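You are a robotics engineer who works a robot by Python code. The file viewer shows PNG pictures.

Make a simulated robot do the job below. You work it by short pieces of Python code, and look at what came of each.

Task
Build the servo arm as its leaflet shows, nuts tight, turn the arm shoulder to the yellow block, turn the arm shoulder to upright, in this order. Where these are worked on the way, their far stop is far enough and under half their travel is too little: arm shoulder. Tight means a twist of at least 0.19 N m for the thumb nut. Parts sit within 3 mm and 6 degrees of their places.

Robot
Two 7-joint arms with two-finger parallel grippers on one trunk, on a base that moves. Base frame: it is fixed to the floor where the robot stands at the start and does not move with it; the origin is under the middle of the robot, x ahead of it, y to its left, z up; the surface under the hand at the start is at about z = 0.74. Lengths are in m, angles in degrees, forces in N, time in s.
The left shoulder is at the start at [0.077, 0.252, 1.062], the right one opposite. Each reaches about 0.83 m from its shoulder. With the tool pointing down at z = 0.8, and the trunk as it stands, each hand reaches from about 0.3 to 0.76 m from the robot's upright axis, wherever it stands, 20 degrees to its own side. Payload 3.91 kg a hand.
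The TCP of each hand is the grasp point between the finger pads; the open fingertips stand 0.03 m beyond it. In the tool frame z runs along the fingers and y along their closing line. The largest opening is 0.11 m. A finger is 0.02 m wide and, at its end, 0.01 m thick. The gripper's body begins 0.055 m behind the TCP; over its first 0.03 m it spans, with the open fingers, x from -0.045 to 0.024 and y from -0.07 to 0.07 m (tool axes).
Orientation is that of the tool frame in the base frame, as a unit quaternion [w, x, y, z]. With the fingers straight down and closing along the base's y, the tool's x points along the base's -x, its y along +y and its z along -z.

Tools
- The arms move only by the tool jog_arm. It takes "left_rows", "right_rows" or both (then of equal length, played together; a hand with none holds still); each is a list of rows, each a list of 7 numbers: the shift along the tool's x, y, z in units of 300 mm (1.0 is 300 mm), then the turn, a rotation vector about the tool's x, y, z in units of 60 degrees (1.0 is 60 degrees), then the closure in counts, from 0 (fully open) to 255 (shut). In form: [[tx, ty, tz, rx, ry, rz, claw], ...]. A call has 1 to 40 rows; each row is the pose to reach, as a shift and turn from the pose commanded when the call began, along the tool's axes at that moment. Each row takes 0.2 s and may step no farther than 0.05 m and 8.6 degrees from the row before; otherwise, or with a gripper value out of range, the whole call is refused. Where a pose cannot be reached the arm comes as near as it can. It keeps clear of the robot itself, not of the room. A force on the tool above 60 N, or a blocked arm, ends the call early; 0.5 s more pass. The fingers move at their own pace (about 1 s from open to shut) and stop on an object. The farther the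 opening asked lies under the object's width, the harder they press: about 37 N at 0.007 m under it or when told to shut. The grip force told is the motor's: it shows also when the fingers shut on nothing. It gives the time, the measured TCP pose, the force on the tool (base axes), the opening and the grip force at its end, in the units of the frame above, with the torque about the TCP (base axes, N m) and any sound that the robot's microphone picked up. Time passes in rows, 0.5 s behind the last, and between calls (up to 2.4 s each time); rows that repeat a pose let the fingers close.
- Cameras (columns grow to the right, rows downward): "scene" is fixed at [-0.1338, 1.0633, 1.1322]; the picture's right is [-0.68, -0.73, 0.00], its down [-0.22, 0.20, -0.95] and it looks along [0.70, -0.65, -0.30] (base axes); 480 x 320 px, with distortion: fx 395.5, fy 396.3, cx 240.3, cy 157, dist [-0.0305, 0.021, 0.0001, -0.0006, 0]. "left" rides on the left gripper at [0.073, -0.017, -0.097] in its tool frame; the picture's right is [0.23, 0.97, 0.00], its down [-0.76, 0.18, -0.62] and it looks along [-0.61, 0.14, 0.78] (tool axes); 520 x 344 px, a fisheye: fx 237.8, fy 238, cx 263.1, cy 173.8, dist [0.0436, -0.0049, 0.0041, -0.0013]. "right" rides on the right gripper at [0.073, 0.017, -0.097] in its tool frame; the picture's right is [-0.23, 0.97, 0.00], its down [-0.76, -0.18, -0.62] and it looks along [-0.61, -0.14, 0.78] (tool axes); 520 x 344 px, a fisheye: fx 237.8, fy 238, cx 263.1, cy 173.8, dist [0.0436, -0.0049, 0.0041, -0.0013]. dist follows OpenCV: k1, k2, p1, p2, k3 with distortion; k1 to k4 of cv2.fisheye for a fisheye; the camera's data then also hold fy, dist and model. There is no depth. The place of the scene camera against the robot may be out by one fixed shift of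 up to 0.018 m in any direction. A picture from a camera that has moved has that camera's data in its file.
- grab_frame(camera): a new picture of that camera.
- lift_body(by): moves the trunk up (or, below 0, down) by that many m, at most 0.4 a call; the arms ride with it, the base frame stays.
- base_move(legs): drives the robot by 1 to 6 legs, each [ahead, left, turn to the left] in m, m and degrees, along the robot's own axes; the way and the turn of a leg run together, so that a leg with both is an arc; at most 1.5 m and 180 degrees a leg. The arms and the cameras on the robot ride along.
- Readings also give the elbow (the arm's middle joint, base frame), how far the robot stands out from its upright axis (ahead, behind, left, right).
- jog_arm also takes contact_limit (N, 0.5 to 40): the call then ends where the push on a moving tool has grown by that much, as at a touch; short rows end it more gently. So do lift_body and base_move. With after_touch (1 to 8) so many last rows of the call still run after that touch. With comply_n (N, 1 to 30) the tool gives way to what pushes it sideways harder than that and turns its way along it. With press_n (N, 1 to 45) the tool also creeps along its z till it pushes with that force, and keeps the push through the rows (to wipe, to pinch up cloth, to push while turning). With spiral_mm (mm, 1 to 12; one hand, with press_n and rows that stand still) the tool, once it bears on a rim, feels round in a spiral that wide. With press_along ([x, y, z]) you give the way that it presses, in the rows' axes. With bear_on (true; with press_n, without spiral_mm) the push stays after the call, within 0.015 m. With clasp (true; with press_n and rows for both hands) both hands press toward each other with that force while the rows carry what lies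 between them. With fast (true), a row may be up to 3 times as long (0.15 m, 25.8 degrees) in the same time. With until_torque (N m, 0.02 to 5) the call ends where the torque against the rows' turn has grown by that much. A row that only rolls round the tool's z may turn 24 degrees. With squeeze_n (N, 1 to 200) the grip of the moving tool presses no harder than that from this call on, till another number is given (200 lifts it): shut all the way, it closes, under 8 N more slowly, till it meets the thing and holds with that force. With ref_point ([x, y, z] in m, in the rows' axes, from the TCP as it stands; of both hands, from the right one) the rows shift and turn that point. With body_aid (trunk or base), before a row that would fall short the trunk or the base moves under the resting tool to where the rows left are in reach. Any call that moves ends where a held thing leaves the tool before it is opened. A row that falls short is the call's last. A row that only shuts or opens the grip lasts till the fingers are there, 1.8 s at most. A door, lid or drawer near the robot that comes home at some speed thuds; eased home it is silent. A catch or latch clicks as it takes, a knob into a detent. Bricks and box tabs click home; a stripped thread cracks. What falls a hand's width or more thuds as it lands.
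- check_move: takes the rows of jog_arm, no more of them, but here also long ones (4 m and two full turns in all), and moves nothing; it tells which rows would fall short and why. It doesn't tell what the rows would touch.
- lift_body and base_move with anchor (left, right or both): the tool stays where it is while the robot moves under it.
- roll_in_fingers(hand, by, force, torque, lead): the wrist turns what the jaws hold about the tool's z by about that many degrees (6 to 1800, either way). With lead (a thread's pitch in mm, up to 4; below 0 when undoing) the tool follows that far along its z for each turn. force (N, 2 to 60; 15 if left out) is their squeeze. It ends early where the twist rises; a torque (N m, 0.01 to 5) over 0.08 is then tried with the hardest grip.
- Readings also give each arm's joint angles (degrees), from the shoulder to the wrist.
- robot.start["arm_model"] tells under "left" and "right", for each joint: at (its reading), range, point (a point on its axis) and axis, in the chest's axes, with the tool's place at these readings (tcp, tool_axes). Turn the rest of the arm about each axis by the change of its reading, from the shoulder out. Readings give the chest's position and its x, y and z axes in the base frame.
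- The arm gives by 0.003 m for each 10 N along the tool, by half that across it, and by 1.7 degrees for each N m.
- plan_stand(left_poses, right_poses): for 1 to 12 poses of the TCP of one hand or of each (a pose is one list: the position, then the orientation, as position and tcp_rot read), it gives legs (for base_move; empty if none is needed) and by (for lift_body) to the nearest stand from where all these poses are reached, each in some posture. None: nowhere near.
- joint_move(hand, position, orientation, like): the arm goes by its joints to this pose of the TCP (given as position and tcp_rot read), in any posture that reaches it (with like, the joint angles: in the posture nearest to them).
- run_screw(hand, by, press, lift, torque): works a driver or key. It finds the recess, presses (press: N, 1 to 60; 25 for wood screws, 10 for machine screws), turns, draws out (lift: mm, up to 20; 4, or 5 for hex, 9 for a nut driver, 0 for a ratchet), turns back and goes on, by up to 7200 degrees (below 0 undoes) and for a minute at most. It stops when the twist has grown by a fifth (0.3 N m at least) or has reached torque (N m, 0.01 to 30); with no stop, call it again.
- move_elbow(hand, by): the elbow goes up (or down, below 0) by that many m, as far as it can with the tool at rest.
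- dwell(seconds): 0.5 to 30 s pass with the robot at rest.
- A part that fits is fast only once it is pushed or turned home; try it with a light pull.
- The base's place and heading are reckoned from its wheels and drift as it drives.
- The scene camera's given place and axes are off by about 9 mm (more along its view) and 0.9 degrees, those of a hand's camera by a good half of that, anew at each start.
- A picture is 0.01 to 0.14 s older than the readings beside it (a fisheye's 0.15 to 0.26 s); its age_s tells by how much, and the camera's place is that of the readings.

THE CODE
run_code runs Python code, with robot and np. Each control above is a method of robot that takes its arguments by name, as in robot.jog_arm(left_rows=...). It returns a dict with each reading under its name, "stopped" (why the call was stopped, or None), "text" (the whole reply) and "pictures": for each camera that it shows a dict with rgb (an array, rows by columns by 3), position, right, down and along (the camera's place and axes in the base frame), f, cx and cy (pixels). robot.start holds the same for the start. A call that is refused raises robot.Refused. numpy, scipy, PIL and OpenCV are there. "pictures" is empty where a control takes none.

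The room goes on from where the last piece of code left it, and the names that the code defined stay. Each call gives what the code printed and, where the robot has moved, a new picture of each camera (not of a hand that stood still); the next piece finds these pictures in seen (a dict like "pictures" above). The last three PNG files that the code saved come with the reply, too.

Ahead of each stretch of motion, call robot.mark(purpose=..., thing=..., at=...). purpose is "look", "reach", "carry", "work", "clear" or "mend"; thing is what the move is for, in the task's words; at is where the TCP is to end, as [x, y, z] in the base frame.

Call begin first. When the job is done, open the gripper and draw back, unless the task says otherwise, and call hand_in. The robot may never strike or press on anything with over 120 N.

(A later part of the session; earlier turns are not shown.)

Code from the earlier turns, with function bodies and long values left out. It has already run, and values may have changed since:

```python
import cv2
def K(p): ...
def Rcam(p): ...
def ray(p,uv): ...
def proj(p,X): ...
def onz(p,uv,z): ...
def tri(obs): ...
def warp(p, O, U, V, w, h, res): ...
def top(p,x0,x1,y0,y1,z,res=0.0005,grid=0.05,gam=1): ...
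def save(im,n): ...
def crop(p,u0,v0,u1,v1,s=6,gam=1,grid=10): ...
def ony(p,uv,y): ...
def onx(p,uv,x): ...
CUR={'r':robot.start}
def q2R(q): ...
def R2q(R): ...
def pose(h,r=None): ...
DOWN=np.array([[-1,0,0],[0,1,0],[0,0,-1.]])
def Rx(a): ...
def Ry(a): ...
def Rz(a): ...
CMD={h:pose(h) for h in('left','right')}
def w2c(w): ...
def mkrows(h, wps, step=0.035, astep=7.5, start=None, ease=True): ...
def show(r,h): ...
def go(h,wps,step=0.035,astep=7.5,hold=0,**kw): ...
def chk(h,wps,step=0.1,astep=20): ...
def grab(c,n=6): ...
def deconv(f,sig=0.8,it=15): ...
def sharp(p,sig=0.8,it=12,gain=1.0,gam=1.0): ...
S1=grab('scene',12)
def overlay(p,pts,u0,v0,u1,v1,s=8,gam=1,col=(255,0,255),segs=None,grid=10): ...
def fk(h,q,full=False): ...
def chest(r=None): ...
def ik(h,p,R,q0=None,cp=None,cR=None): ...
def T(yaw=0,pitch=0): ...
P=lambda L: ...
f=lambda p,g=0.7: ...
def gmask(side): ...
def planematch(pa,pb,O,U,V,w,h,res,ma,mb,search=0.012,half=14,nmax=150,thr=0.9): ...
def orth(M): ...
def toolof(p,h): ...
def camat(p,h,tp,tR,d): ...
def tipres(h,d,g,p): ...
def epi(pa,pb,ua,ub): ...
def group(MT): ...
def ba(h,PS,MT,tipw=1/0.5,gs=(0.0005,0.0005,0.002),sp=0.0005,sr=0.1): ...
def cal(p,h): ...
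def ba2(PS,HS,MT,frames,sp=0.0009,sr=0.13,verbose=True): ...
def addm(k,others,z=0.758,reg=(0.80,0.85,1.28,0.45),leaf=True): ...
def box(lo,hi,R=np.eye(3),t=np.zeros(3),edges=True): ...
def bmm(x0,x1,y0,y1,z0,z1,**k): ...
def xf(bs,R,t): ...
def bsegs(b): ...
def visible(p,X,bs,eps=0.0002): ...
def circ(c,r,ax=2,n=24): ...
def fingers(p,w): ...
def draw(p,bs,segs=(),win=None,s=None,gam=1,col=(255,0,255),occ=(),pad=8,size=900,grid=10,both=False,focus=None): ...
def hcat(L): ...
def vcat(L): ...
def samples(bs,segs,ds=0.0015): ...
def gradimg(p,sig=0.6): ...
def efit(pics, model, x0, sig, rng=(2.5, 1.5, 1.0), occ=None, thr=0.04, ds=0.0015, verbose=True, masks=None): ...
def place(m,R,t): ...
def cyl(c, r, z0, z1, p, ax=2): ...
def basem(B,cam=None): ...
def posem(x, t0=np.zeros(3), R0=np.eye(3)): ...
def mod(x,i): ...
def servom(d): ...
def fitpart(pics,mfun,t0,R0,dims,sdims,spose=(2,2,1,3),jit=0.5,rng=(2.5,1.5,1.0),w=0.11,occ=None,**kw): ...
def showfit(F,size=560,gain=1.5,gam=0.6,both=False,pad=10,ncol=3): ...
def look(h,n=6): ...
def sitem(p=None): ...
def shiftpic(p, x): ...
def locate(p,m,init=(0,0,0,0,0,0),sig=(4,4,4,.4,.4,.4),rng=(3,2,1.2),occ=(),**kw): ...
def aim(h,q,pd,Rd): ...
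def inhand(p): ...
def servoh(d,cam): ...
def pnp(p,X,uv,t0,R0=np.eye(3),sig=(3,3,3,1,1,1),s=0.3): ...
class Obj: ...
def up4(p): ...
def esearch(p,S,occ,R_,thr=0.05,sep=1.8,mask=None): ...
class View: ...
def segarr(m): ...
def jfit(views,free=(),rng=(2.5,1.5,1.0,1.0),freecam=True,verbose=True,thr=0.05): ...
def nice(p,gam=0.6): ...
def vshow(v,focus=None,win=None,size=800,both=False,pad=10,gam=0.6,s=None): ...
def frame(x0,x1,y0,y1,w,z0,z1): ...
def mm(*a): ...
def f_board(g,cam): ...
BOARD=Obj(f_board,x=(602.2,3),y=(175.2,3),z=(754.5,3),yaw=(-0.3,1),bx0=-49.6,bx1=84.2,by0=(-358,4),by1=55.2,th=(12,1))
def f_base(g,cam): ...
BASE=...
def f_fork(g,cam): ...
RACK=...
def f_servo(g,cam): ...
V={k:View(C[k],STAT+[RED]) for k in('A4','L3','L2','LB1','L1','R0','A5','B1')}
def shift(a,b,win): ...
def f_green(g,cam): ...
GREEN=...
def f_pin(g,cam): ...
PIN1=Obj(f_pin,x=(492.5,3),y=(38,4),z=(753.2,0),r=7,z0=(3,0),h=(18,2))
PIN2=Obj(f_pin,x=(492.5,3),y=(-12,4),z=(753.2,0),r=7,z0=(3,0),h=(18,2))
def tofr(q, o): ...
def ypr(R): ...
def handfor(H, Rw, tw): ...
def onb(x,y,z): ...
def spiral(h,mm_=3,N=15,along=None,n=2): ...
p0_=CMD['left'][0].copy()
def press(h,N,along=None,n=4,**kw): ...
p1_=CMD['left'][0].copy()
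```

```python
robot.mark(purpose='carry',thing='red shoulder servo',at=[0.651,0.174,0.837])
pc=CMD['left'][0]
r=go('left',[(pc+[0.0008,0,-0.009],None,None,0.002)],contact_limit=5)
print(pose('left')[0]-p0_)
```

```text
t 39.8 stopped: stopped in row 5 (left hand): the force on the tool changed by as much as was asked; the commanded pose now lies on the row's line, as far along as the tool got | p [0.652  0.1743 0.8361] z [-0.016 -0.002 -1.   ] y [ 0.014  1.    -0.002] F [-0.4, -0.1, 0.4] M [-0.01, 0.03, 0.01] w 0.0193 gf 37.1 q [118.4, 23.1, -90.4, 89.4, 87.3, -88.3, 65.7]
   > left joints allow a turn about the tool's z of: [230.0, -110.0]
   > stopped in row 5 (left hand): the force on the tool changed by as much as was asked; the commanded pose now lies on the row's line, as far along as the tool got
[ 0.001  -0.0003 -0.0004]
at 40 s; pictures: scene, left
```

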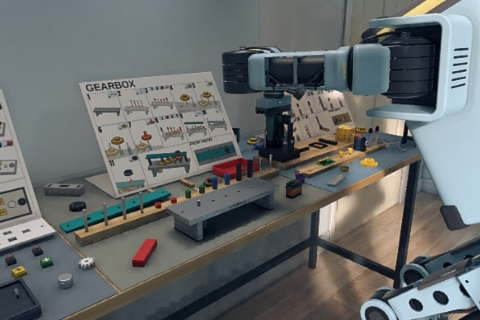

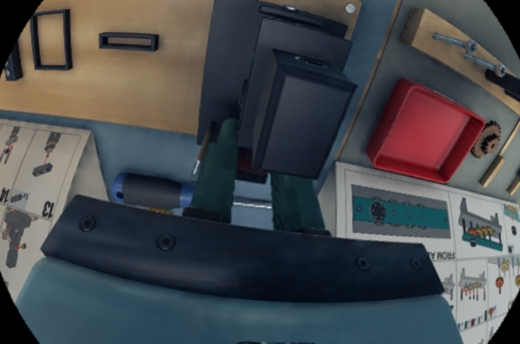

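```python
def f_plate(g,cam):
    return [bmm(-g.hx,g.hx,-g.hy,g.hy,0,g.t)],[s for y in(-g.oy,g.oy) for s in circ(mm(0,y,g.t),g.r*1e-3,2,8)]
PLATE=Obj(f_plate,x=(401,3),y=(198,3),z=(741.5,.7),yaw=(13,3),hx=(11.5,1),hy=(41,2),t=(4,1),oy=(28.6,.3),r=(2.6,.5))
def f_nut(g,cam):
    return [bmm(-g.r*.7,g.r*.7,-g.r*.7,g.r*.7,0,g.h,edges=False)],cyl([0,0,0],g.r*1e-3,0.001,g.h*1e-3-.001,cam)+circ(mm(0,0,g.h),g.r*1e-3,2,20)+circ(mm(0,0,g.h),g.ri*1e-3,2,8)
NUT1=Obj(f_nut,x=(434,3),y=(111,3),z=(741.5,0),r=(12.5,1),h=(10,2),ri=(2.3,.5)); NUT2=Obj(f_nut,x=(528,3),y=(-252,3),z=(741.5,0),r=(12.5,1),h=(10,2),ri=(2.3,.5))
def sub(k,objs):
    v=V[k]; w=View(v.p,objs,x=v.x,held=v.held); return w
vs=[sub(k,[PLATE,NUT1]) for k in('R0','L1','L2','L3','L4','L7')]
save(vcat([hcat([vshow(v,size=520) for v in vs[:3]]),hcat([vshow(v,size=520) for v in vs[3:]])]),'a.png')
jfit(vs,[PLATE,NUT1],freecam=False,rng=(3,2,1,1))
vs2=[sub(k,[NUT2]) for k in('R0','A4','A5','B1')]; jfit(vs2,[NUT2],freecam=False,rng=(4,2,1,1))
save(vcat([hcat([vshow(v,size=520) for v in vs[:3]]),hcat([vshow(v,size=520) for v in vs[3:]]),hcat([vshow(v,size=380) for v in vs2])]),'a.png')
```

```text
x=399.37(0.2) y=196.16(0.1) z=740.68(0.3) yaw=12.58(0.2) hx=10.98(0.2) hy=41.27(0.2) t=6.24(0.4) oy=28.60(0.3) r=2.60(0.5)
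   x=431.60(0.1) y=107.38(0.1) r=12.19(0.0) h=11.58(0.2) ri=2.77(0.2)
view 0 [ 0.13 -0.64  0.22  0.1   0.14 -0.08] sd [0. 0. 0. 0. 0. 0.] n 55 med 0.4
view 1 [-0.28 -0.83 -0.73 -0.01  0.13 -0.07] sd [0. 0. 0. 0. 0. 0.] n 83 med 0.14
view 2 [ 2.    1.41  0.28  0.08  0.48 -0.2 ] sd [0. 0. 0. 0. 0. 0.] n 31 med 0.13
view 3 [ 0.1  -1.03  0.91  0.12  0.24  0.21] sd [0. 0. 0. 0. 0. 0.] n 93 med 0.21
view 4 [ 4.24  3.55  4.88 -1.63  0.6  -0.4 ] sd [0. 0. 0. 0. 0. 0.] n 33 med 0.16
view 5 [ 1.    0.66  0.38  0.03  0.2  -0.1 ] sd [0. 0. 0. 0. 0. 0.] n 133 med 0.27
   x=525.47(0.1) y=-254.57(0.2) r=12.26(0.1) h=10.89(0.3) ri=2.30(0.5)
view 0 [ 0.13 -0.64  0.22  0.1   0.14 -0.08] sd [0. 0. 0. 0. 0. 0.] n 20 med 0.12
view 1 [ 0.37 -1.2  -0.02  0.15  0.27 -0.01] sd [0. 0. 0. 0. 0. 0.] n 19 med 0.25
view 2 [-0.28  0.58 -1.21  0.12 -0.18 -0.24] sd [0. 0. 0. 0. 0. 0.] n 21 med 0.14
view 3 [ 1.09 -0.51  0.3   0.09  0.32 -0.02] sd [0. 0. 0. 0. 0. 0.] n 22 med 0.15
at 40 s; pictures: a.png
```

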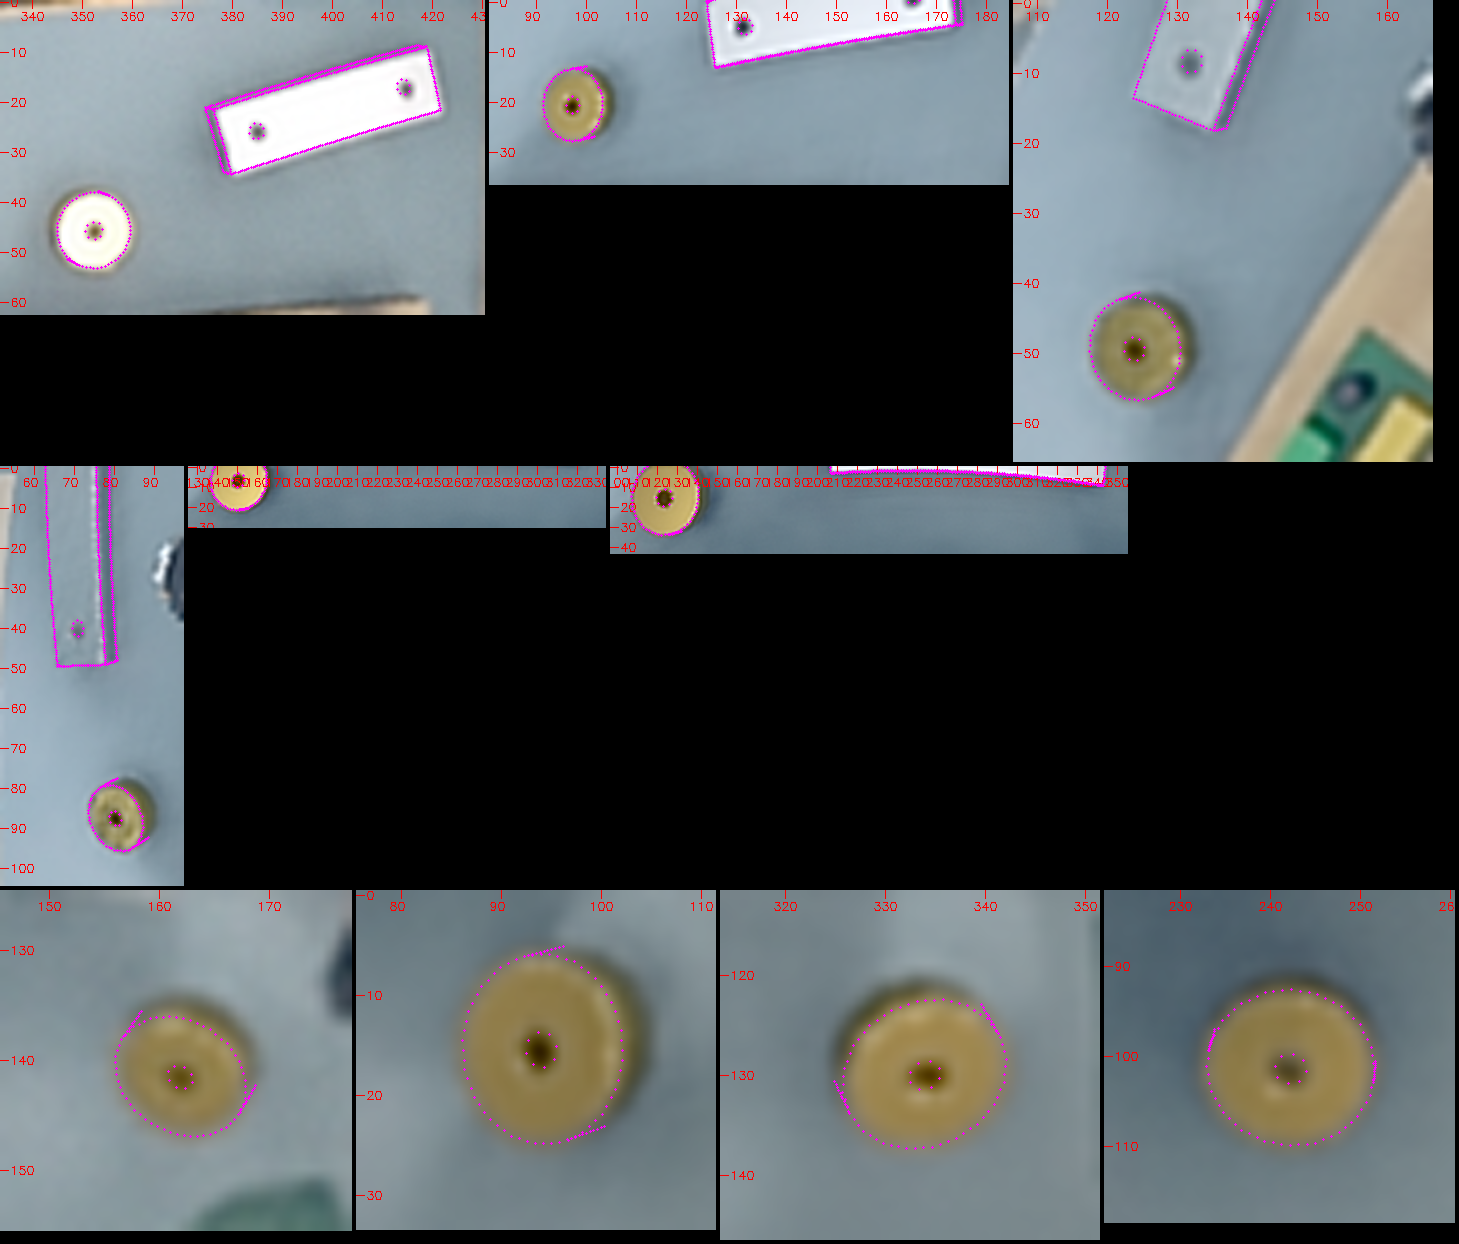

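```python
pc=CMD['left'][0].copy()
robot.mark(purpose='clear',thing='red shoulder servo',at=[0.651,0.174,0.92])
r=go('left',[(pc,None,w2c(0.024)),(pc+[0,0,0.012],None,None,0.006),(pc+[0,0,0.048],None,None),(pc+[-0.005,0,0.09],None,w2c(0.06))])
robot.mark(purpose='reach',thing='clamp plate',at=[0.3994,0.1962,0.771])
Rp=T(12.6)
r=go('left',[([0.55,0.182,0.925],T(5),w2c(0.1)),([0.44,0.192,0.87],T(11),None),([0.3994,0.1962,0.80],Rp,None)],hold=2)
p9=look('left'); v=View(p9,[BOARD,RACK,GREEN,PIN1,PIN2,NUT1,PLATE],sig=(1.2,1.2,1.2,.25,.25,.25)); jfit([v],[PLATE],rng=(2,1.2,1)); V['L10']=v
print(v.q['tp'],ypr(v.q['tR']@DOWN.T))
save(vshow(v,win=[60,20,420,230],s=4),'a.png')
```

```text
t 41.7 stopped: None | p [0.6473 0.174  0.9256] z [-0.014 -0.002 -1.   ] y [ 0.014  1.    -0.002] F [-0.5, 0.6, -0.7] M [-0.05, 0.04, -0.01] w 0.0603 gf 0.1 q [125.7, 23.3, -85.6, 90.2, 94.0, -96.0, 66.7]
   > left joints allow a turn about the tool's z of: [230.0, -100.0]
t 44.2 stopped: None | p [0.4001 0.1968 0.801 ] z [-0.002 -0.    -1.   ] y [-0.213  0.977  0.   ] F [0.5, 0.3, -0.3] M [-0.03, -0.03, -0.01] w 0.1001 gf 0.0 q [113.4, 32.2, -98.4, 141.8, 75.1, -88.0, 122.9]
   > left joints allow a turn about the tool's z of: [300.0, -50.0]
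   x=399.64(0.3) y=196.69(0.2) z=741.56(0.6) yaw=12.21(0.1) hx=10.85(0.1) hy=40.71(0.2) t=7.09(0.3) oy=28.65(0.2) r=3.07(0.1)
view 0 [ 0.74  0.38 -1.61  0.09 -0.19  0.03] sd [0.27 0.34 0.29 0.06 0.11 0.08] n 529 med 0.13
[0.39922585 0.19647326 0.79932136] [12.48 -0.15  0.16]
at 44 s; pictures: scene, left, a.png
```

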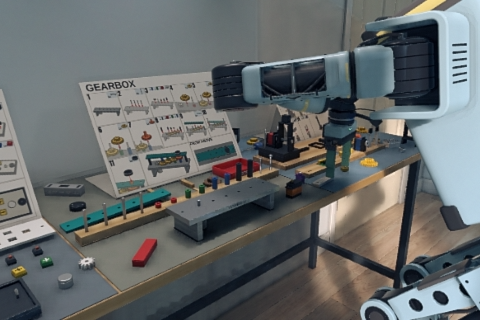

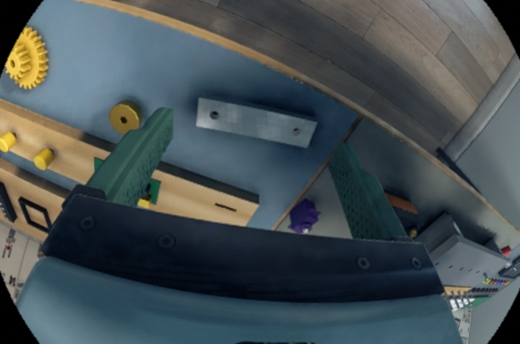

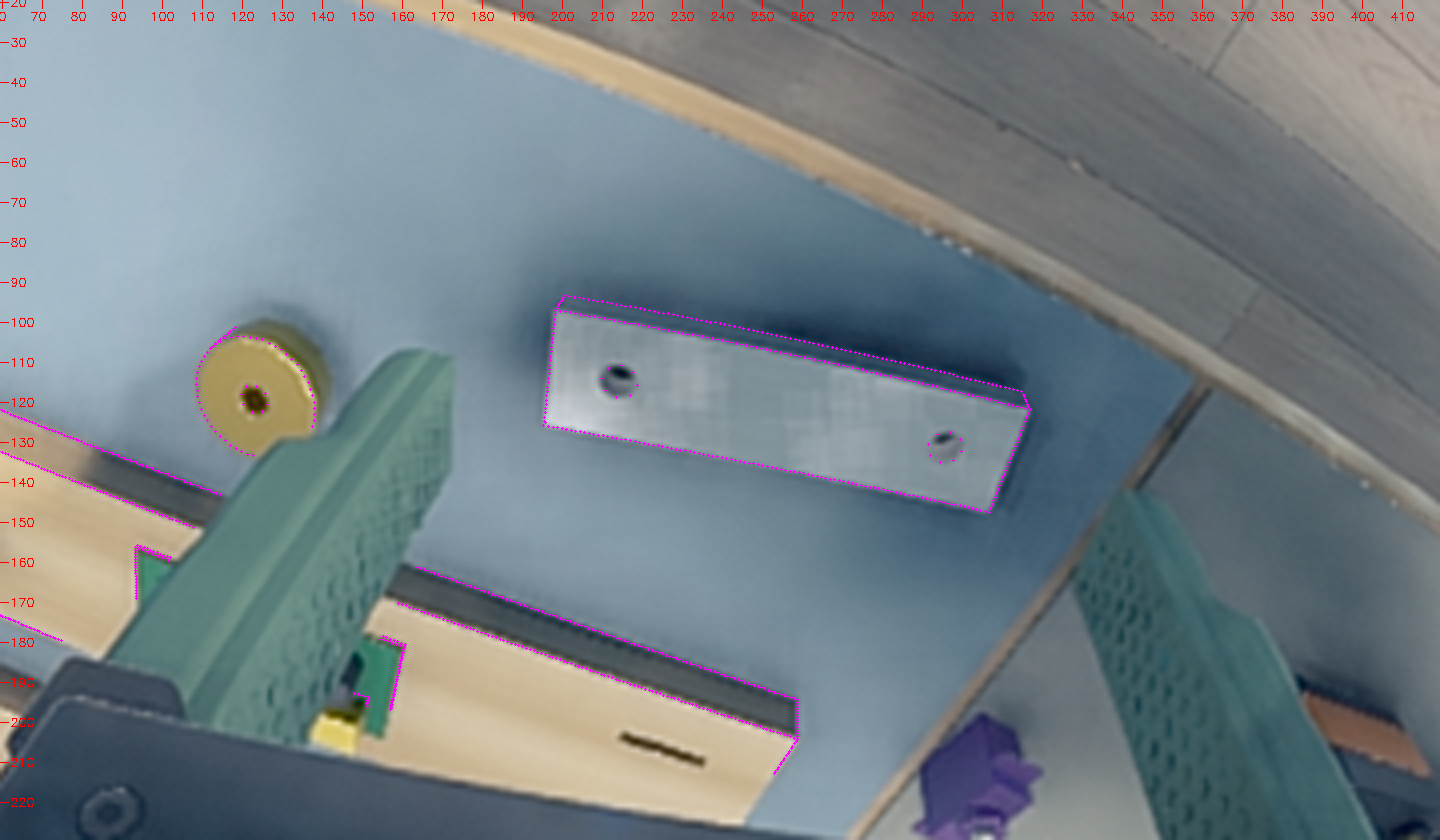

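```python
Rw,tw=PLATE.pose()
pc,Rc=aim('left',v.q,[tw[0],tw[1],0.7722],T(12.25))
r=go('left',[(pc+[0,0,0.012],Rc,w2c(0.095),0.02),(pc,Rc,w2c(0.091),0.005)],contact_limit=4)
print(pc)
if not r['stopped']:
    r=go('left',[(None,None,255)])
    p10=look('left'); v=View(p10,[BOARD,RACK,GREEN,PIN1,PIN2,NUT1,PLATE],x=[0.7,.4,-1.5,0,0,0],sig=(1.2,1.2,1.2,.25,.25,.25)); jfit([v],[PLATE],rng=(2,1.2,1))
    R,t=tofr(v.q,PLATE); print(t,ypr(R)); save(vshow(v,win=[60,20,420,230],s=4),'a.png')
```

```text
t 45.8 stopped: None | p [0.4005 0.1971 0.7738] z [-0.004  0.002 -1.   ] y [-0.213  0.977  0.002] F [-0.8, -0.5, 0.5] M [0.0, 0.01, -0.01] w 0.0909 gf 0.1 q [110.1, 32.2, -101.4, 140.1, 69.9, -86.8, 122.0]
   > left joints allow a turn about the tool's z of: [320.0, -60.0]
[0.39981749 0.19641929 0.77287864]
t 46.7 stopped: None | p [0.4004 0.1971 0.7737] z [-0.004  0.002 -1.   ] y [-0.213  0.977  0.002] F [-0.6, 0.4, 0.3] M [0.0, 0.0, 0.02] w 0.0001 gf 26.3 q [110.1, 32.2, -101.4, 140.1, 69.8, -86.8, 122.0]
   > left joints allow a turn about the tool's z of: [320.0, -60.0]
   x=401.44(1.2) y=198.09(2.9) z=741.50(0.7) yaw=12.02(0.5) hx=11.45(0.9) hy=41.00(2.0) t=3.27(0.4) oy=28.60(0.3) r=2.60(0.5)
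view 0 [ 0.09  0.14 -1.67 -0.09 -0.4  -0.07] sd [0.29 0.32 0.49 0.09 0.12 0.1 ] n 237 med 0.12
[ 0.00162576  0.00149102 -0.03021344] [-0.3   0.23  0.02]
at 47 s; pictures: scene, left, a.png
```

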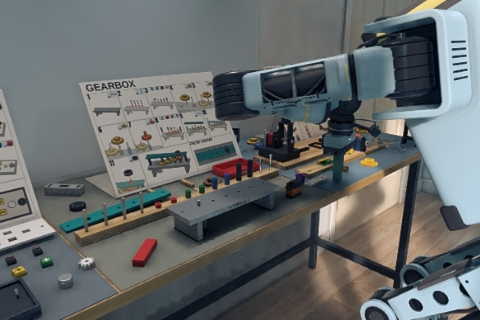

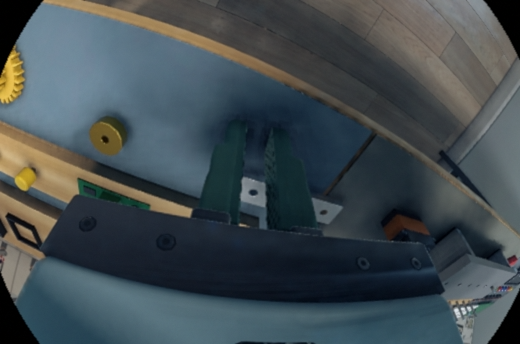

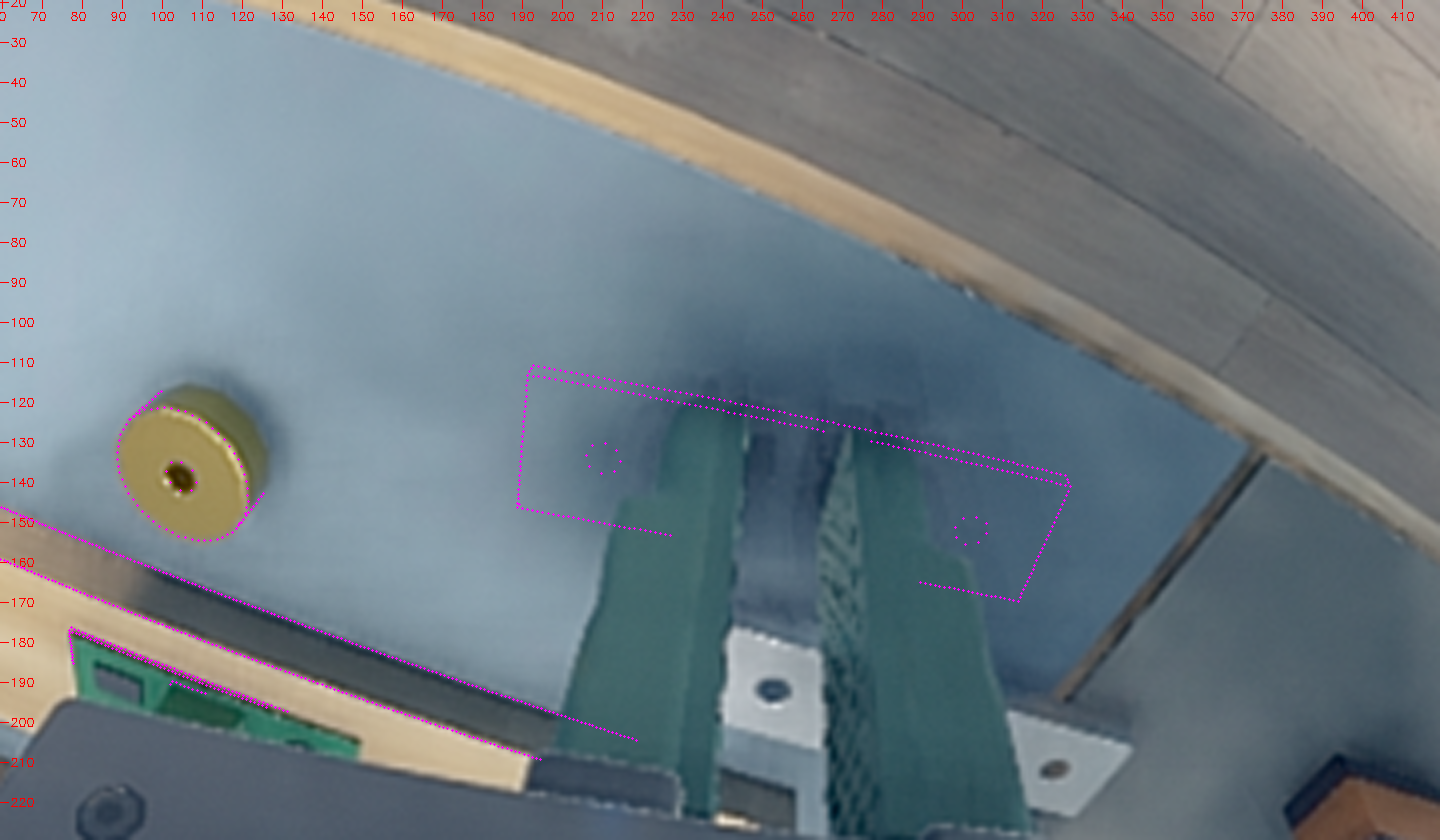

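```python
robot.mark(purpose='mend',thing='clamp plate',at=[0.44,0.235,0.85])
r=go('left',[([0.402,0.198,0.81],None,w2c(0.04)),([0.435,0.23,0.85],T(8),w2c(0.1))],hold=2)
p11=look('left'); v=View(p11,[BOARD,RACK,GREEN,PIN1,PIN2,NUT1,BASE],sig=(1.2,1.2,1.2,.25,.25,.25)); jfit([v],rng=(2,1.2,1)); V['L11']=v
S2=grab('scene',6)
save(crop(nice(p11),150,20,420,220,6),'a.png'); save(hcat([crop(nice(S1),270,150,370,210,8),crop(nice(S2),270,150,370,210,8)]),'b.png')
```

```text
t 48.0 stopped: None | p [0.4351 0.2311 0.8509] z [ 0.    -0.002 -1.   ] y [-0.14   0.99  -0.002] F [-0.5, -0.1, 0.4] M [0.0, -0.04, -0.02] w 0.1001 gf 0.1 q [119.4, 41.2, -92.1, 140.6, 85.5, -89.0, 107.6]
   > left joints allow a turn about the tool's z of: [280.0, -60.0]
view 0 [ 0.29  1.14 -1.16 -0.08  0.01 -0.17] sd [0.28 0.34 0.23 0.05 0.08 0.07] n 687 med 0.13
at 48 s; pictures: scene, left, a.png, b.png
```

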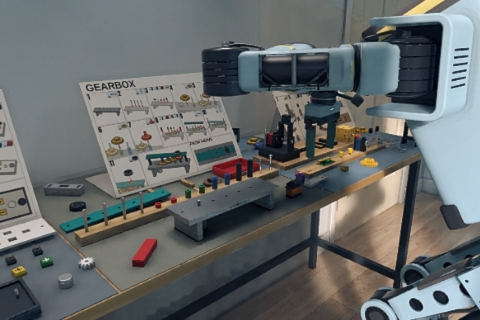

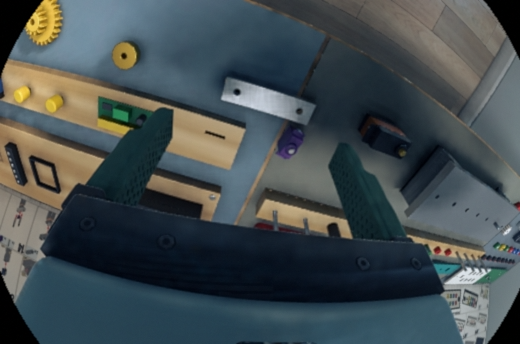

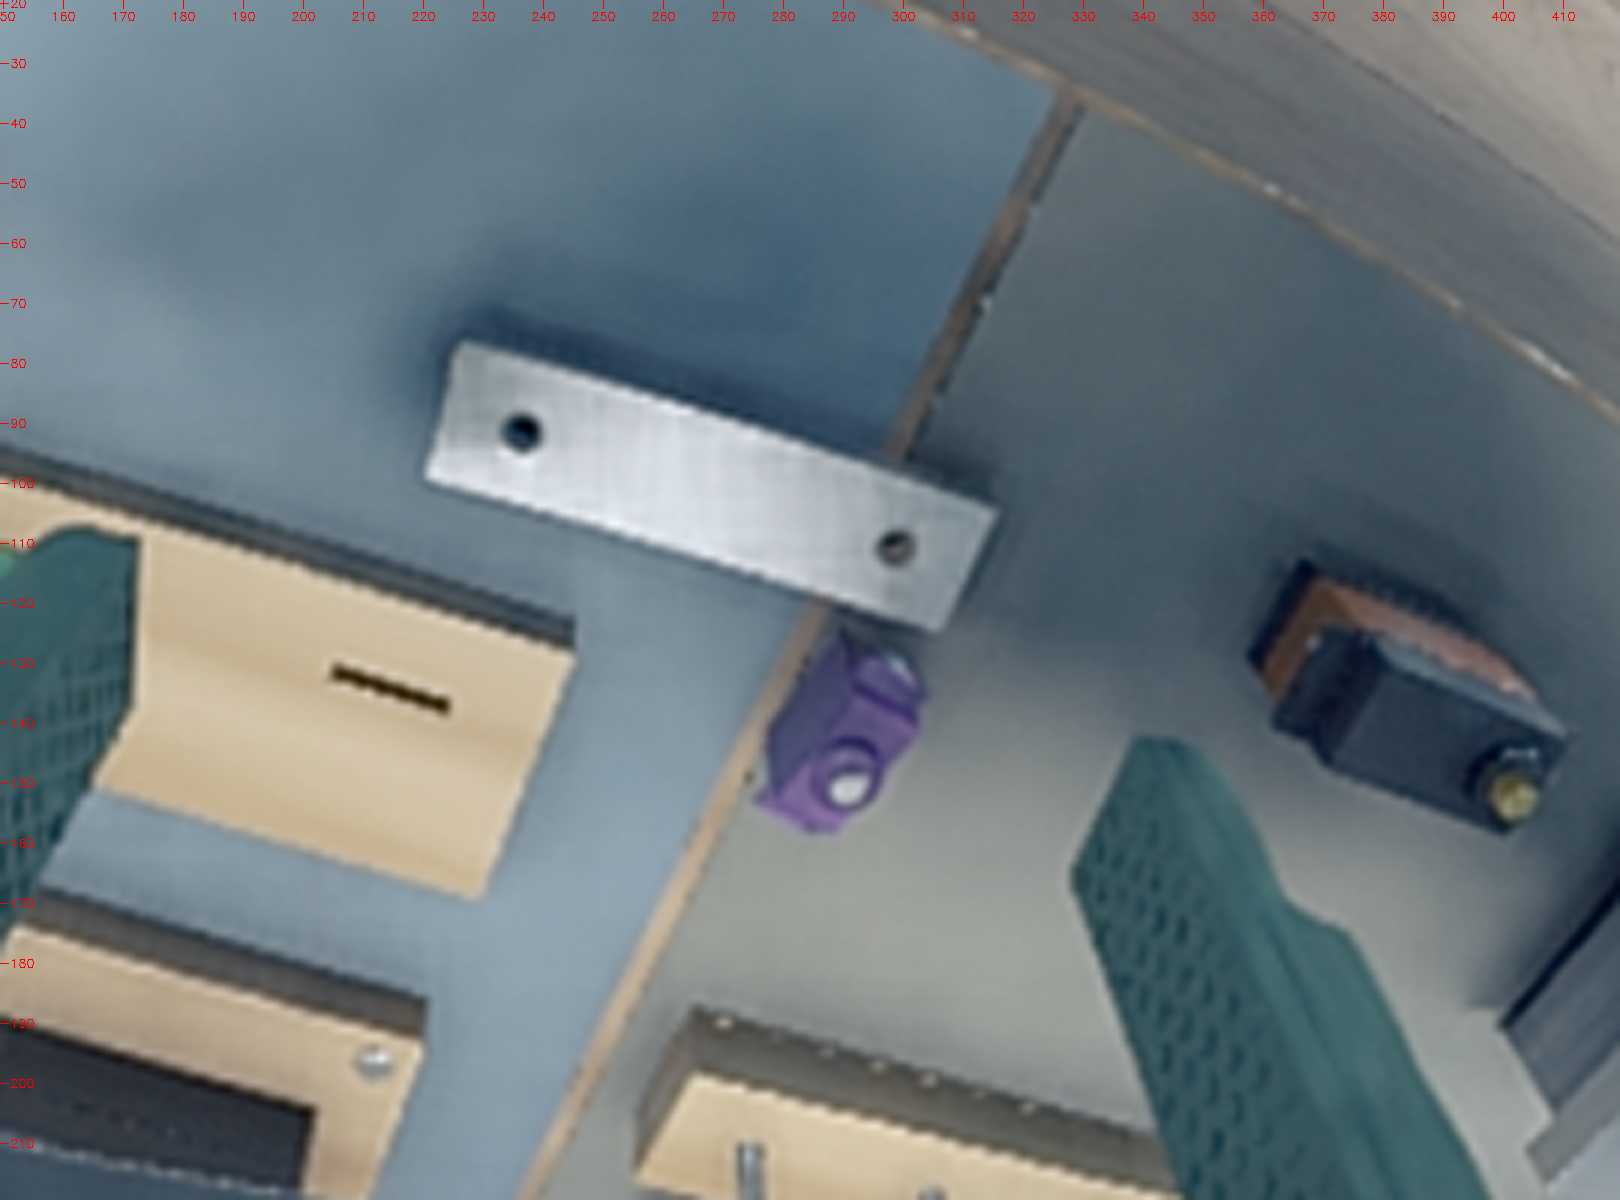

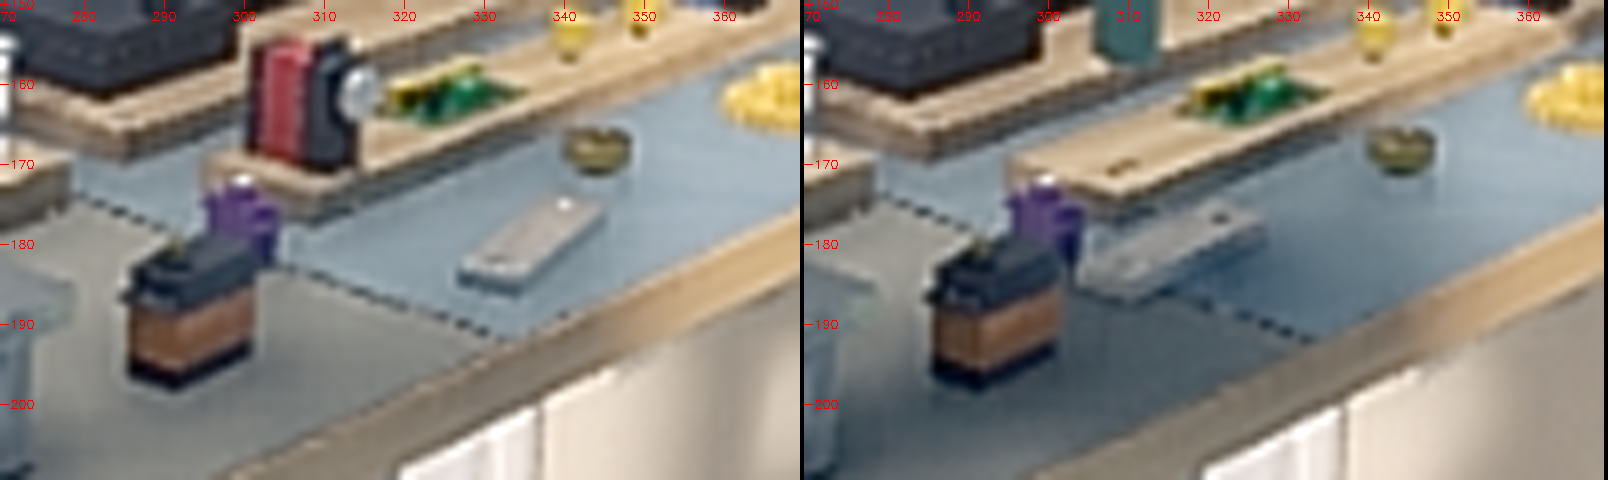

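```python
PL0=Obj(f_plate,x=(399.6,1),y=(196.7,1),z=(741.5,1),yaw=(12.2,1),hx=(10.9,.3),hy=(41,.2),t=(6,2),oy=(28.6,.1),r=(3,.3))
v0=sub('L10',[PL0]); jfit([v0,sub('R0',[PL0]),sub('L3',[PL0]),sub('L1',[PL0])],[PL0],freecam=False,rng=(1.5,1,1))
q=V['L11'].q
c=onz(q,[[226,76.3],[315.7,104.5],[305.7,124.7],[220,99],[236.5,91.5],[298.7,110.7]],0.748); print(np.round(c,4),np.linalg.norm(c[4]-c[5]))
ce=c[:4].mean(0); yw=np.degrees(np.arctan2(-(c[5]-c[4])[0],(c[5]-c[4])[1]))
PLATE=Obj(f_plate,x=(ce[0]*1e3,3),y=(ce[1]*1e3,3),z=(741.5,3),yaw=(yw,3),pitch=(0,5),roll=(0,5),hx=(PL0.v['hx'],0),hy=(PL0.v['hy'],0),t=(PL0.v['t'],0),oy=(28.6,0),r=(3,.3))
v1=sub('L11',[PLATE]); jfit([v1],[PLATE],freecam=False,rng=(2,1,1))
def face(v,o,res=0.0001):
    R,t=o.pose(); im=warp(dict(v.q,rgb=v.q['f32']),t+R@mm(16,48,o.v['t']),-R[:,1],-R[:,0],0.096,0.032,res)
    hp=im-cv2.GaussianBlur(im,(0,0),30); return vcat([np.clip(im,0,255).astype(np.uint8),np.clip(128+hp*6,0,255).astype(np.uint8)])
save(hcat([face(v0,PL0),face(v1,PLATE)]),'a.png'); save(hcat([vshow(v0,size=900),vshow(v1,size=900)]),'b.png')
```

```text
x=399.96(0.1) y=196.77(0.1) z=740.43(0.2) yaw=12.14(0.1) hx=10.83(0.1) hy=40.93(0.1) t=7.54(0.2) oy=28.62(0.1) r=3.03(0.2)
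view 0 [ 0.74  0.38 -1.61  0.09 -0.19  0.03] sd [0. 0. 0. 0. 0. 0.] n 238 med 0.12
view 1 [ 0.13 -0.64  0.22  0.1   0.14 -0.08] sd [0. 0. 0. 0. 0. 0.] n 33 med 0.01
view 2 [ 0.1  -1.03  0.91  0.12  0.24  0.21] sd [0. 0. 0. 0. 0. 0.] n 78 med 0.13
view 3 [-0.28 -0.83 -0.73 -0.01  0.13 -0.07] sd [0. 0. 0. 0. 0. 0.] n 65 med 0.36
[[0.4265 0.1988 0.748 ]
 [0.422  0.281  0.748 ]
 [0.4439 0.2817 0.748 ]
 [0.448  0.2    0.748 ]
 [0.4365 0.2115 0.748 ]
 [0.4335 0.2694 0.748 ]] 0.057917655787301695
   x=435.35(0.4) y=240.70(0.2) z=740.24(0.8) yaw=3.82(0.5) pitch=-0.96(1.2) roll=2.42(1.6) r=3.08(0.1)
view 0 [ 0.29  1.14 -1.16 -0.08  0.01 -0.17] sd [0. 0. 0. 0. 0. 0.] n 149 med 0.11
at 48 s; pictures: a.png, b.png
```

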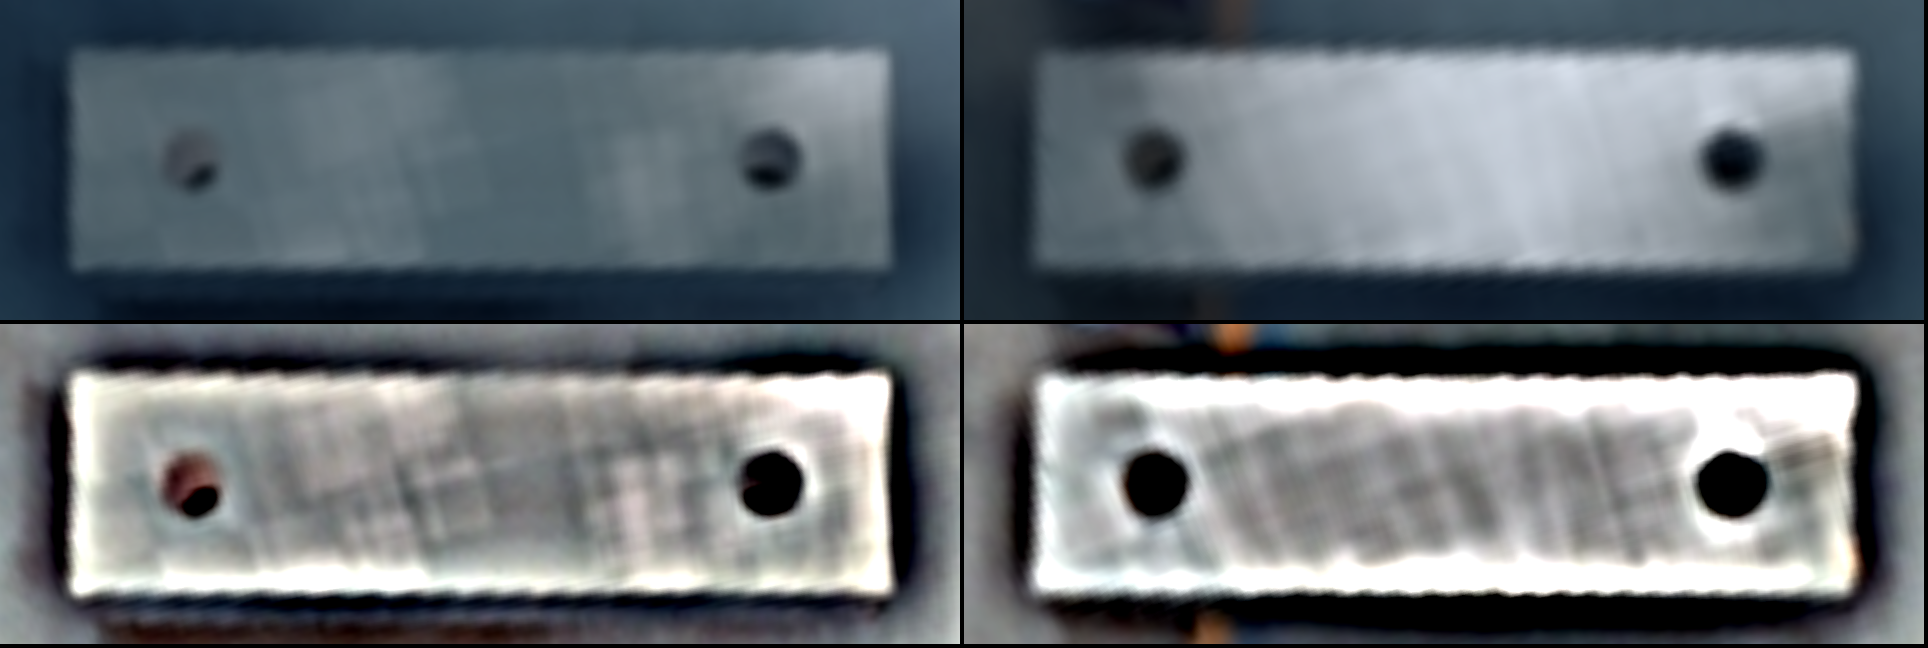

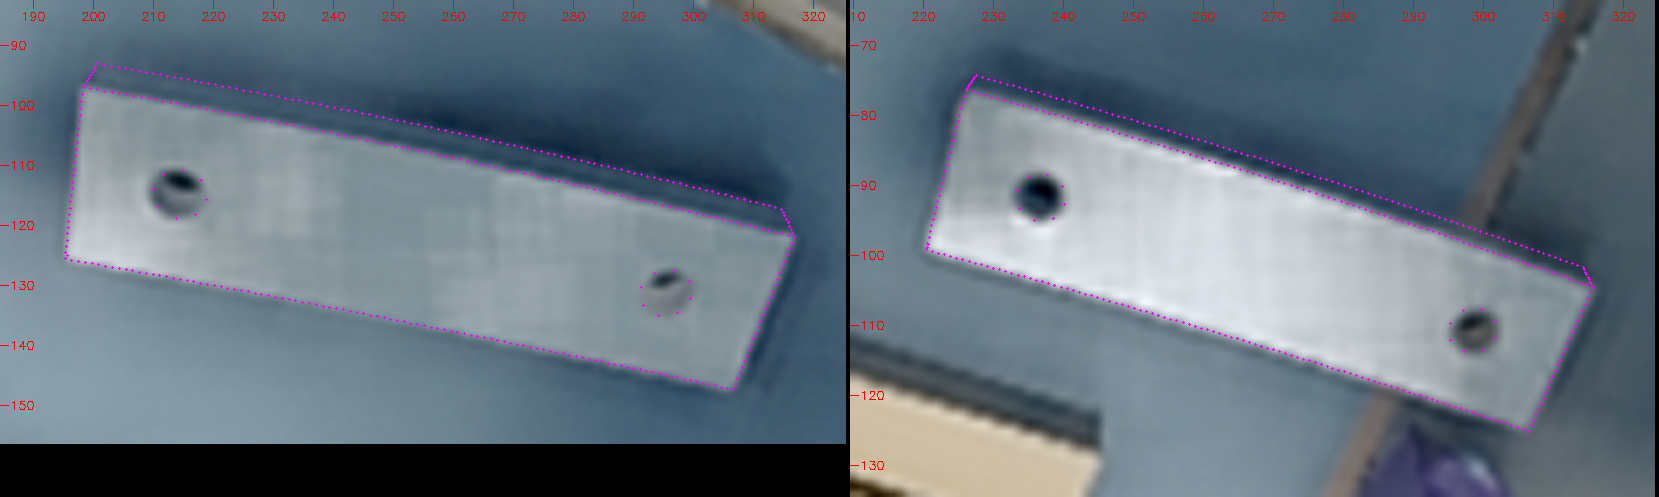

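```python
PLATE.set(pitch=(0,0),roll=(0,0),z=(740.4,.5),x=(435.3,1),y=(240.7,1),yaw=(3.6,1)); jfit([v1],[PLATE],freecam=False,rng=(1.5,1,1),verbose=True)
Rw,tw=PLATE.pose()
robot.mark(purpose='mend',thing='clamp plate',at=[float(tw[0]),float(tw[1]),0.770])
pc,Rc=aim('left',V['L11'].q,[tw[0]-0.001,tw[1],0.7722],T(PLATE.v['yaw'])); print(pc)
r=go('left',[(pc+[0,0,0.03],Rc,w2c(0.095)),(pc+[0,0,0.006],Rc,w2c(0.091),0.012)])
r=go('left',[(pc+[0,0,-0.009],Rc,None,0.002)],contact_limit=3)
r=robot.dwell(seconds=0.5); CUR['r']=r; show(r,'left')
p12=look('left'); v=View(p12,[BOARD,RACK,GREEN,PIN1,PIN2,NUT1,PLATE],x=[0.3,.8,-1.3,0,0,0],sig=(1.2,1.2,1.2,.25,.25,.25)); jfit([v],rng=(2,1.2,1)); V['L12']=v
R,t=tofr(v.q,PLATE); print(v.q['tp'],t,ypr(R)); save(vshow(v,win=[140,80,400,220],s=6),'a.png')
```

```text
x=435.01(0.1) y=240.60(0.1) z=740.82(0.3) yaw=3.06(0.2) r=3.01(0.1)
view 0 [ 0.29  1.14 -1.16 -0.08  0.01 -0.17] sd [0. 0. 0. 0. 0. 0.] n 150 med 0.11
[0.43452256 0.2406941  0.77169283]
t 49.3 stopped: None | p [0.4337 0.2411 0.7786] z [-0.002  0.014 -1.   ] y [-0.052  0.999  0.014] F [0.4, -0.3, 0.2] M [-0.03, 0.01, -0.03] w 0.0914 gf 0.0 q [111.9, 42.4, -100.5, 138.3, 71.9, -85.0, 100.7]
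   > left joints allow a turn about the tool's z of: [280.0, -70.0]
t 50.9 stopped: stopped in row 6 (left hand): the force on the tool changed by as much as was asked; the commanded pose now lies on the row's line, as far along as the tool got | p [0.4344 0.2412 0.7701] z [-0.002  0.014 -1.   ] y [-0.052  0.999  0.014] F [-0.2, -0.1, 0.2] M [-0.04, -0.03, 0.0] w 0.0914 gf 0.5 q [110.8, 42.4, -101.0, 137.9, 70.5, -84.6, 100.5]
   > left joints allow a turn about the tool's z of: [280.0, -80.0]
   > stopped in row 6 (left hand): the force on the tool changed by as much as was asked; the commanded pose now lies on the row's line, as far along as the tool got
t 51.4 stopped: None | p [0.4343 0.2412 0.7701] z [-0.002  0.014 -1.   ] y [-0.052  0.999  0.014] F [0.7, -0.2, 0.7] M [-0.01, -0.01, -0.01] w 0.0914 gf 0.5 q [110.8, 42.4, -101.1, 137.9, 70.5, -84.6, 100.5]
view 0 [-0.78 -0.78 -0.31  0.   -0.11 -0.1 ] sd [0.2  0.22 0.14 0.04 0.09 0.07] n 510 med 0.14
[0.43457853 0.24071945 0.77015646] [ 0.00039201 -0.00045953 -0.0293364 ] [ 0.09  0.06 -0.61]
at 51 s; pictures: scene, left, a.png
```

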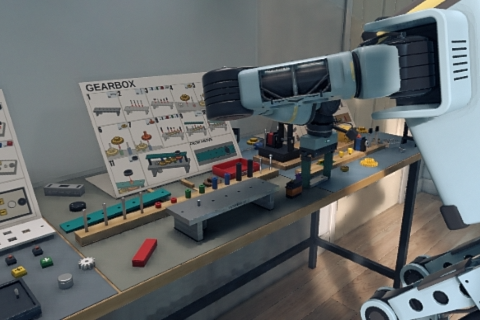

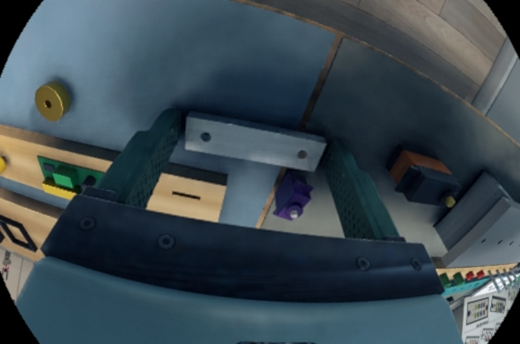

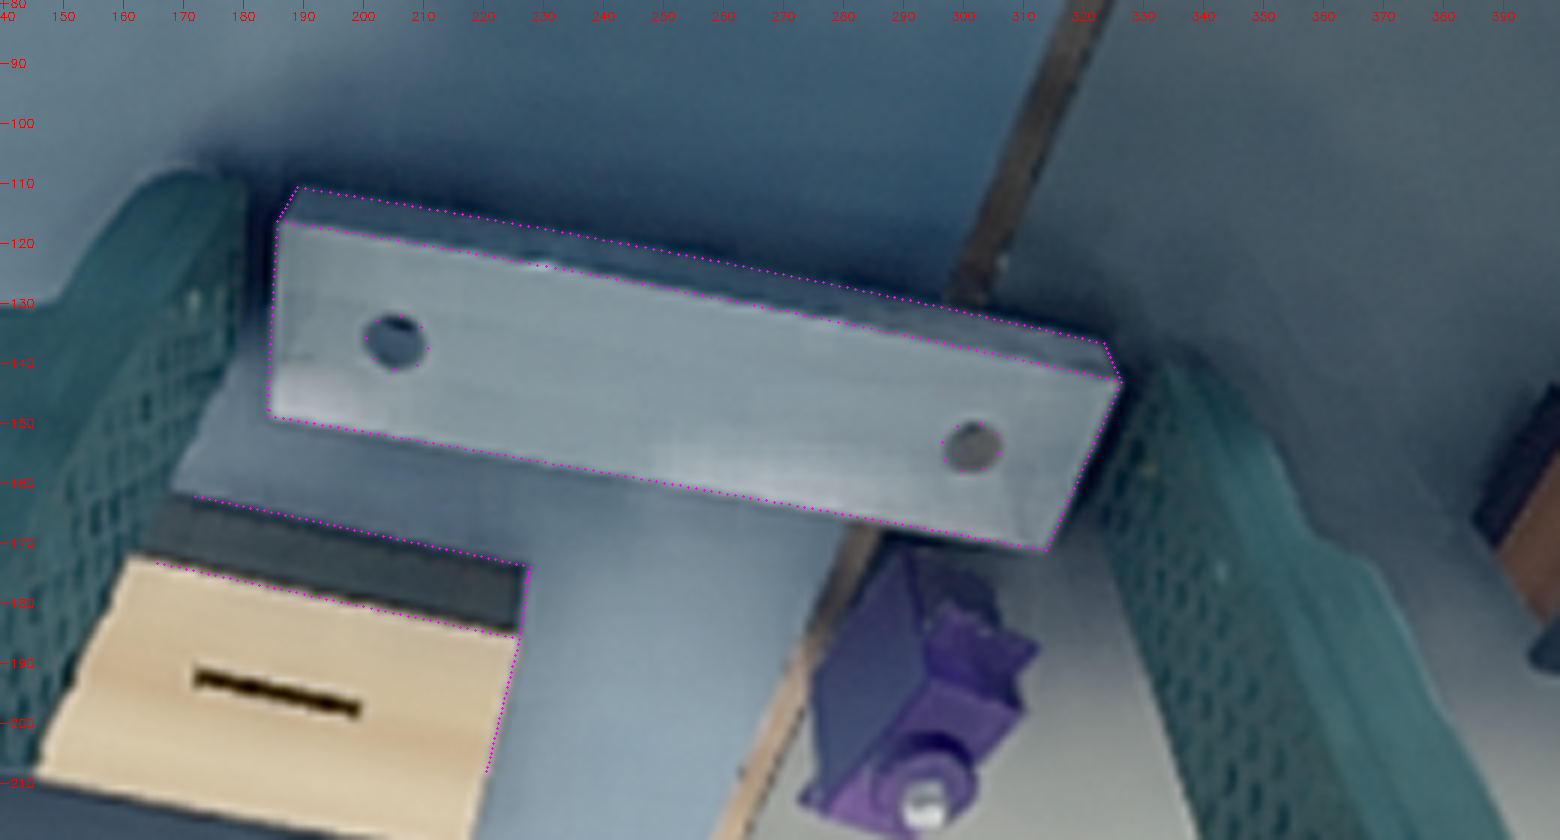

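```python
r=go('left',[(None,None,255)],squeeze_n=7)
if r['left_gripper_width']>0.075:
    pc=CMD['left'][0].copy()
    r=go('left',[(pc+[0,0,0.001],None,255),(pc+[0,0,0.002],None,255),(pc+[-0.003,0,0.012],None,None,0.005),(pc+[0,-0.003,0.06],T(2),None)],squeeze_n=18,hold=2)
    p13=look('left')
    PLH=Obj(f_plate,x=(0.4,1.5),y=(0,.7),z=(-29.3,1),yaw=(0,1),pitch=(0,2),roll=(-.5,1),hx=(10.85,0),hy=(40.93,0),t=(7.3,0),oy=(28.6,0),r=(3,0))
    vh=View(inhand(p13),[PLH]); jfit([vh],[PLH],freecam=False,rng=(3,2,1,1)); save(vshow(vh,size=1200),'a.png')
```

```text
t 52.6 stopped: None | p [0.4337 0.2409 0.7707] z [-0.     0.014 -1.   ] y [-0.052  0.999  0.014] F [1.0, -1.2, 0.3] M [0.01, -0.03, -0.04] w 0.0815 gf 8.2 q [110.8, 42.5, -101.1, 138.0, 70.4, -84.6, 100.5]
   > left joints allow a turn about the tool's z of: [280.0, -80.0]
t 54.6 stopped: None | p [0.4333 0.2388 0.8311] z [ 0.002  0.    -1.   ] y [-0.036  0.999 -0.   ] F [0.5, -0.4, -0.4] M [0.01, 0.02, -0.02] w 0.0815 gf 17.0 q [116.7, 43.1, -93.9, 141.2, 81.4, -88.3, 100.5]
   > left joints allow a turn about the tool's z of: [270.0, -70.0]
   x=0.55(0.4) y=0.00(0.7) z=-29.01(0.6) yaw=0.06(0.4) pitch=0.24(0.8) roll=-0.70(0.8)
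view 0 [-0. -0. -0. -0.  0.  0.] sd [0. 0. 0. 0. 0. 0.] n 167 med 0.13
at 55 s; pictures: scene, left, a.png
```

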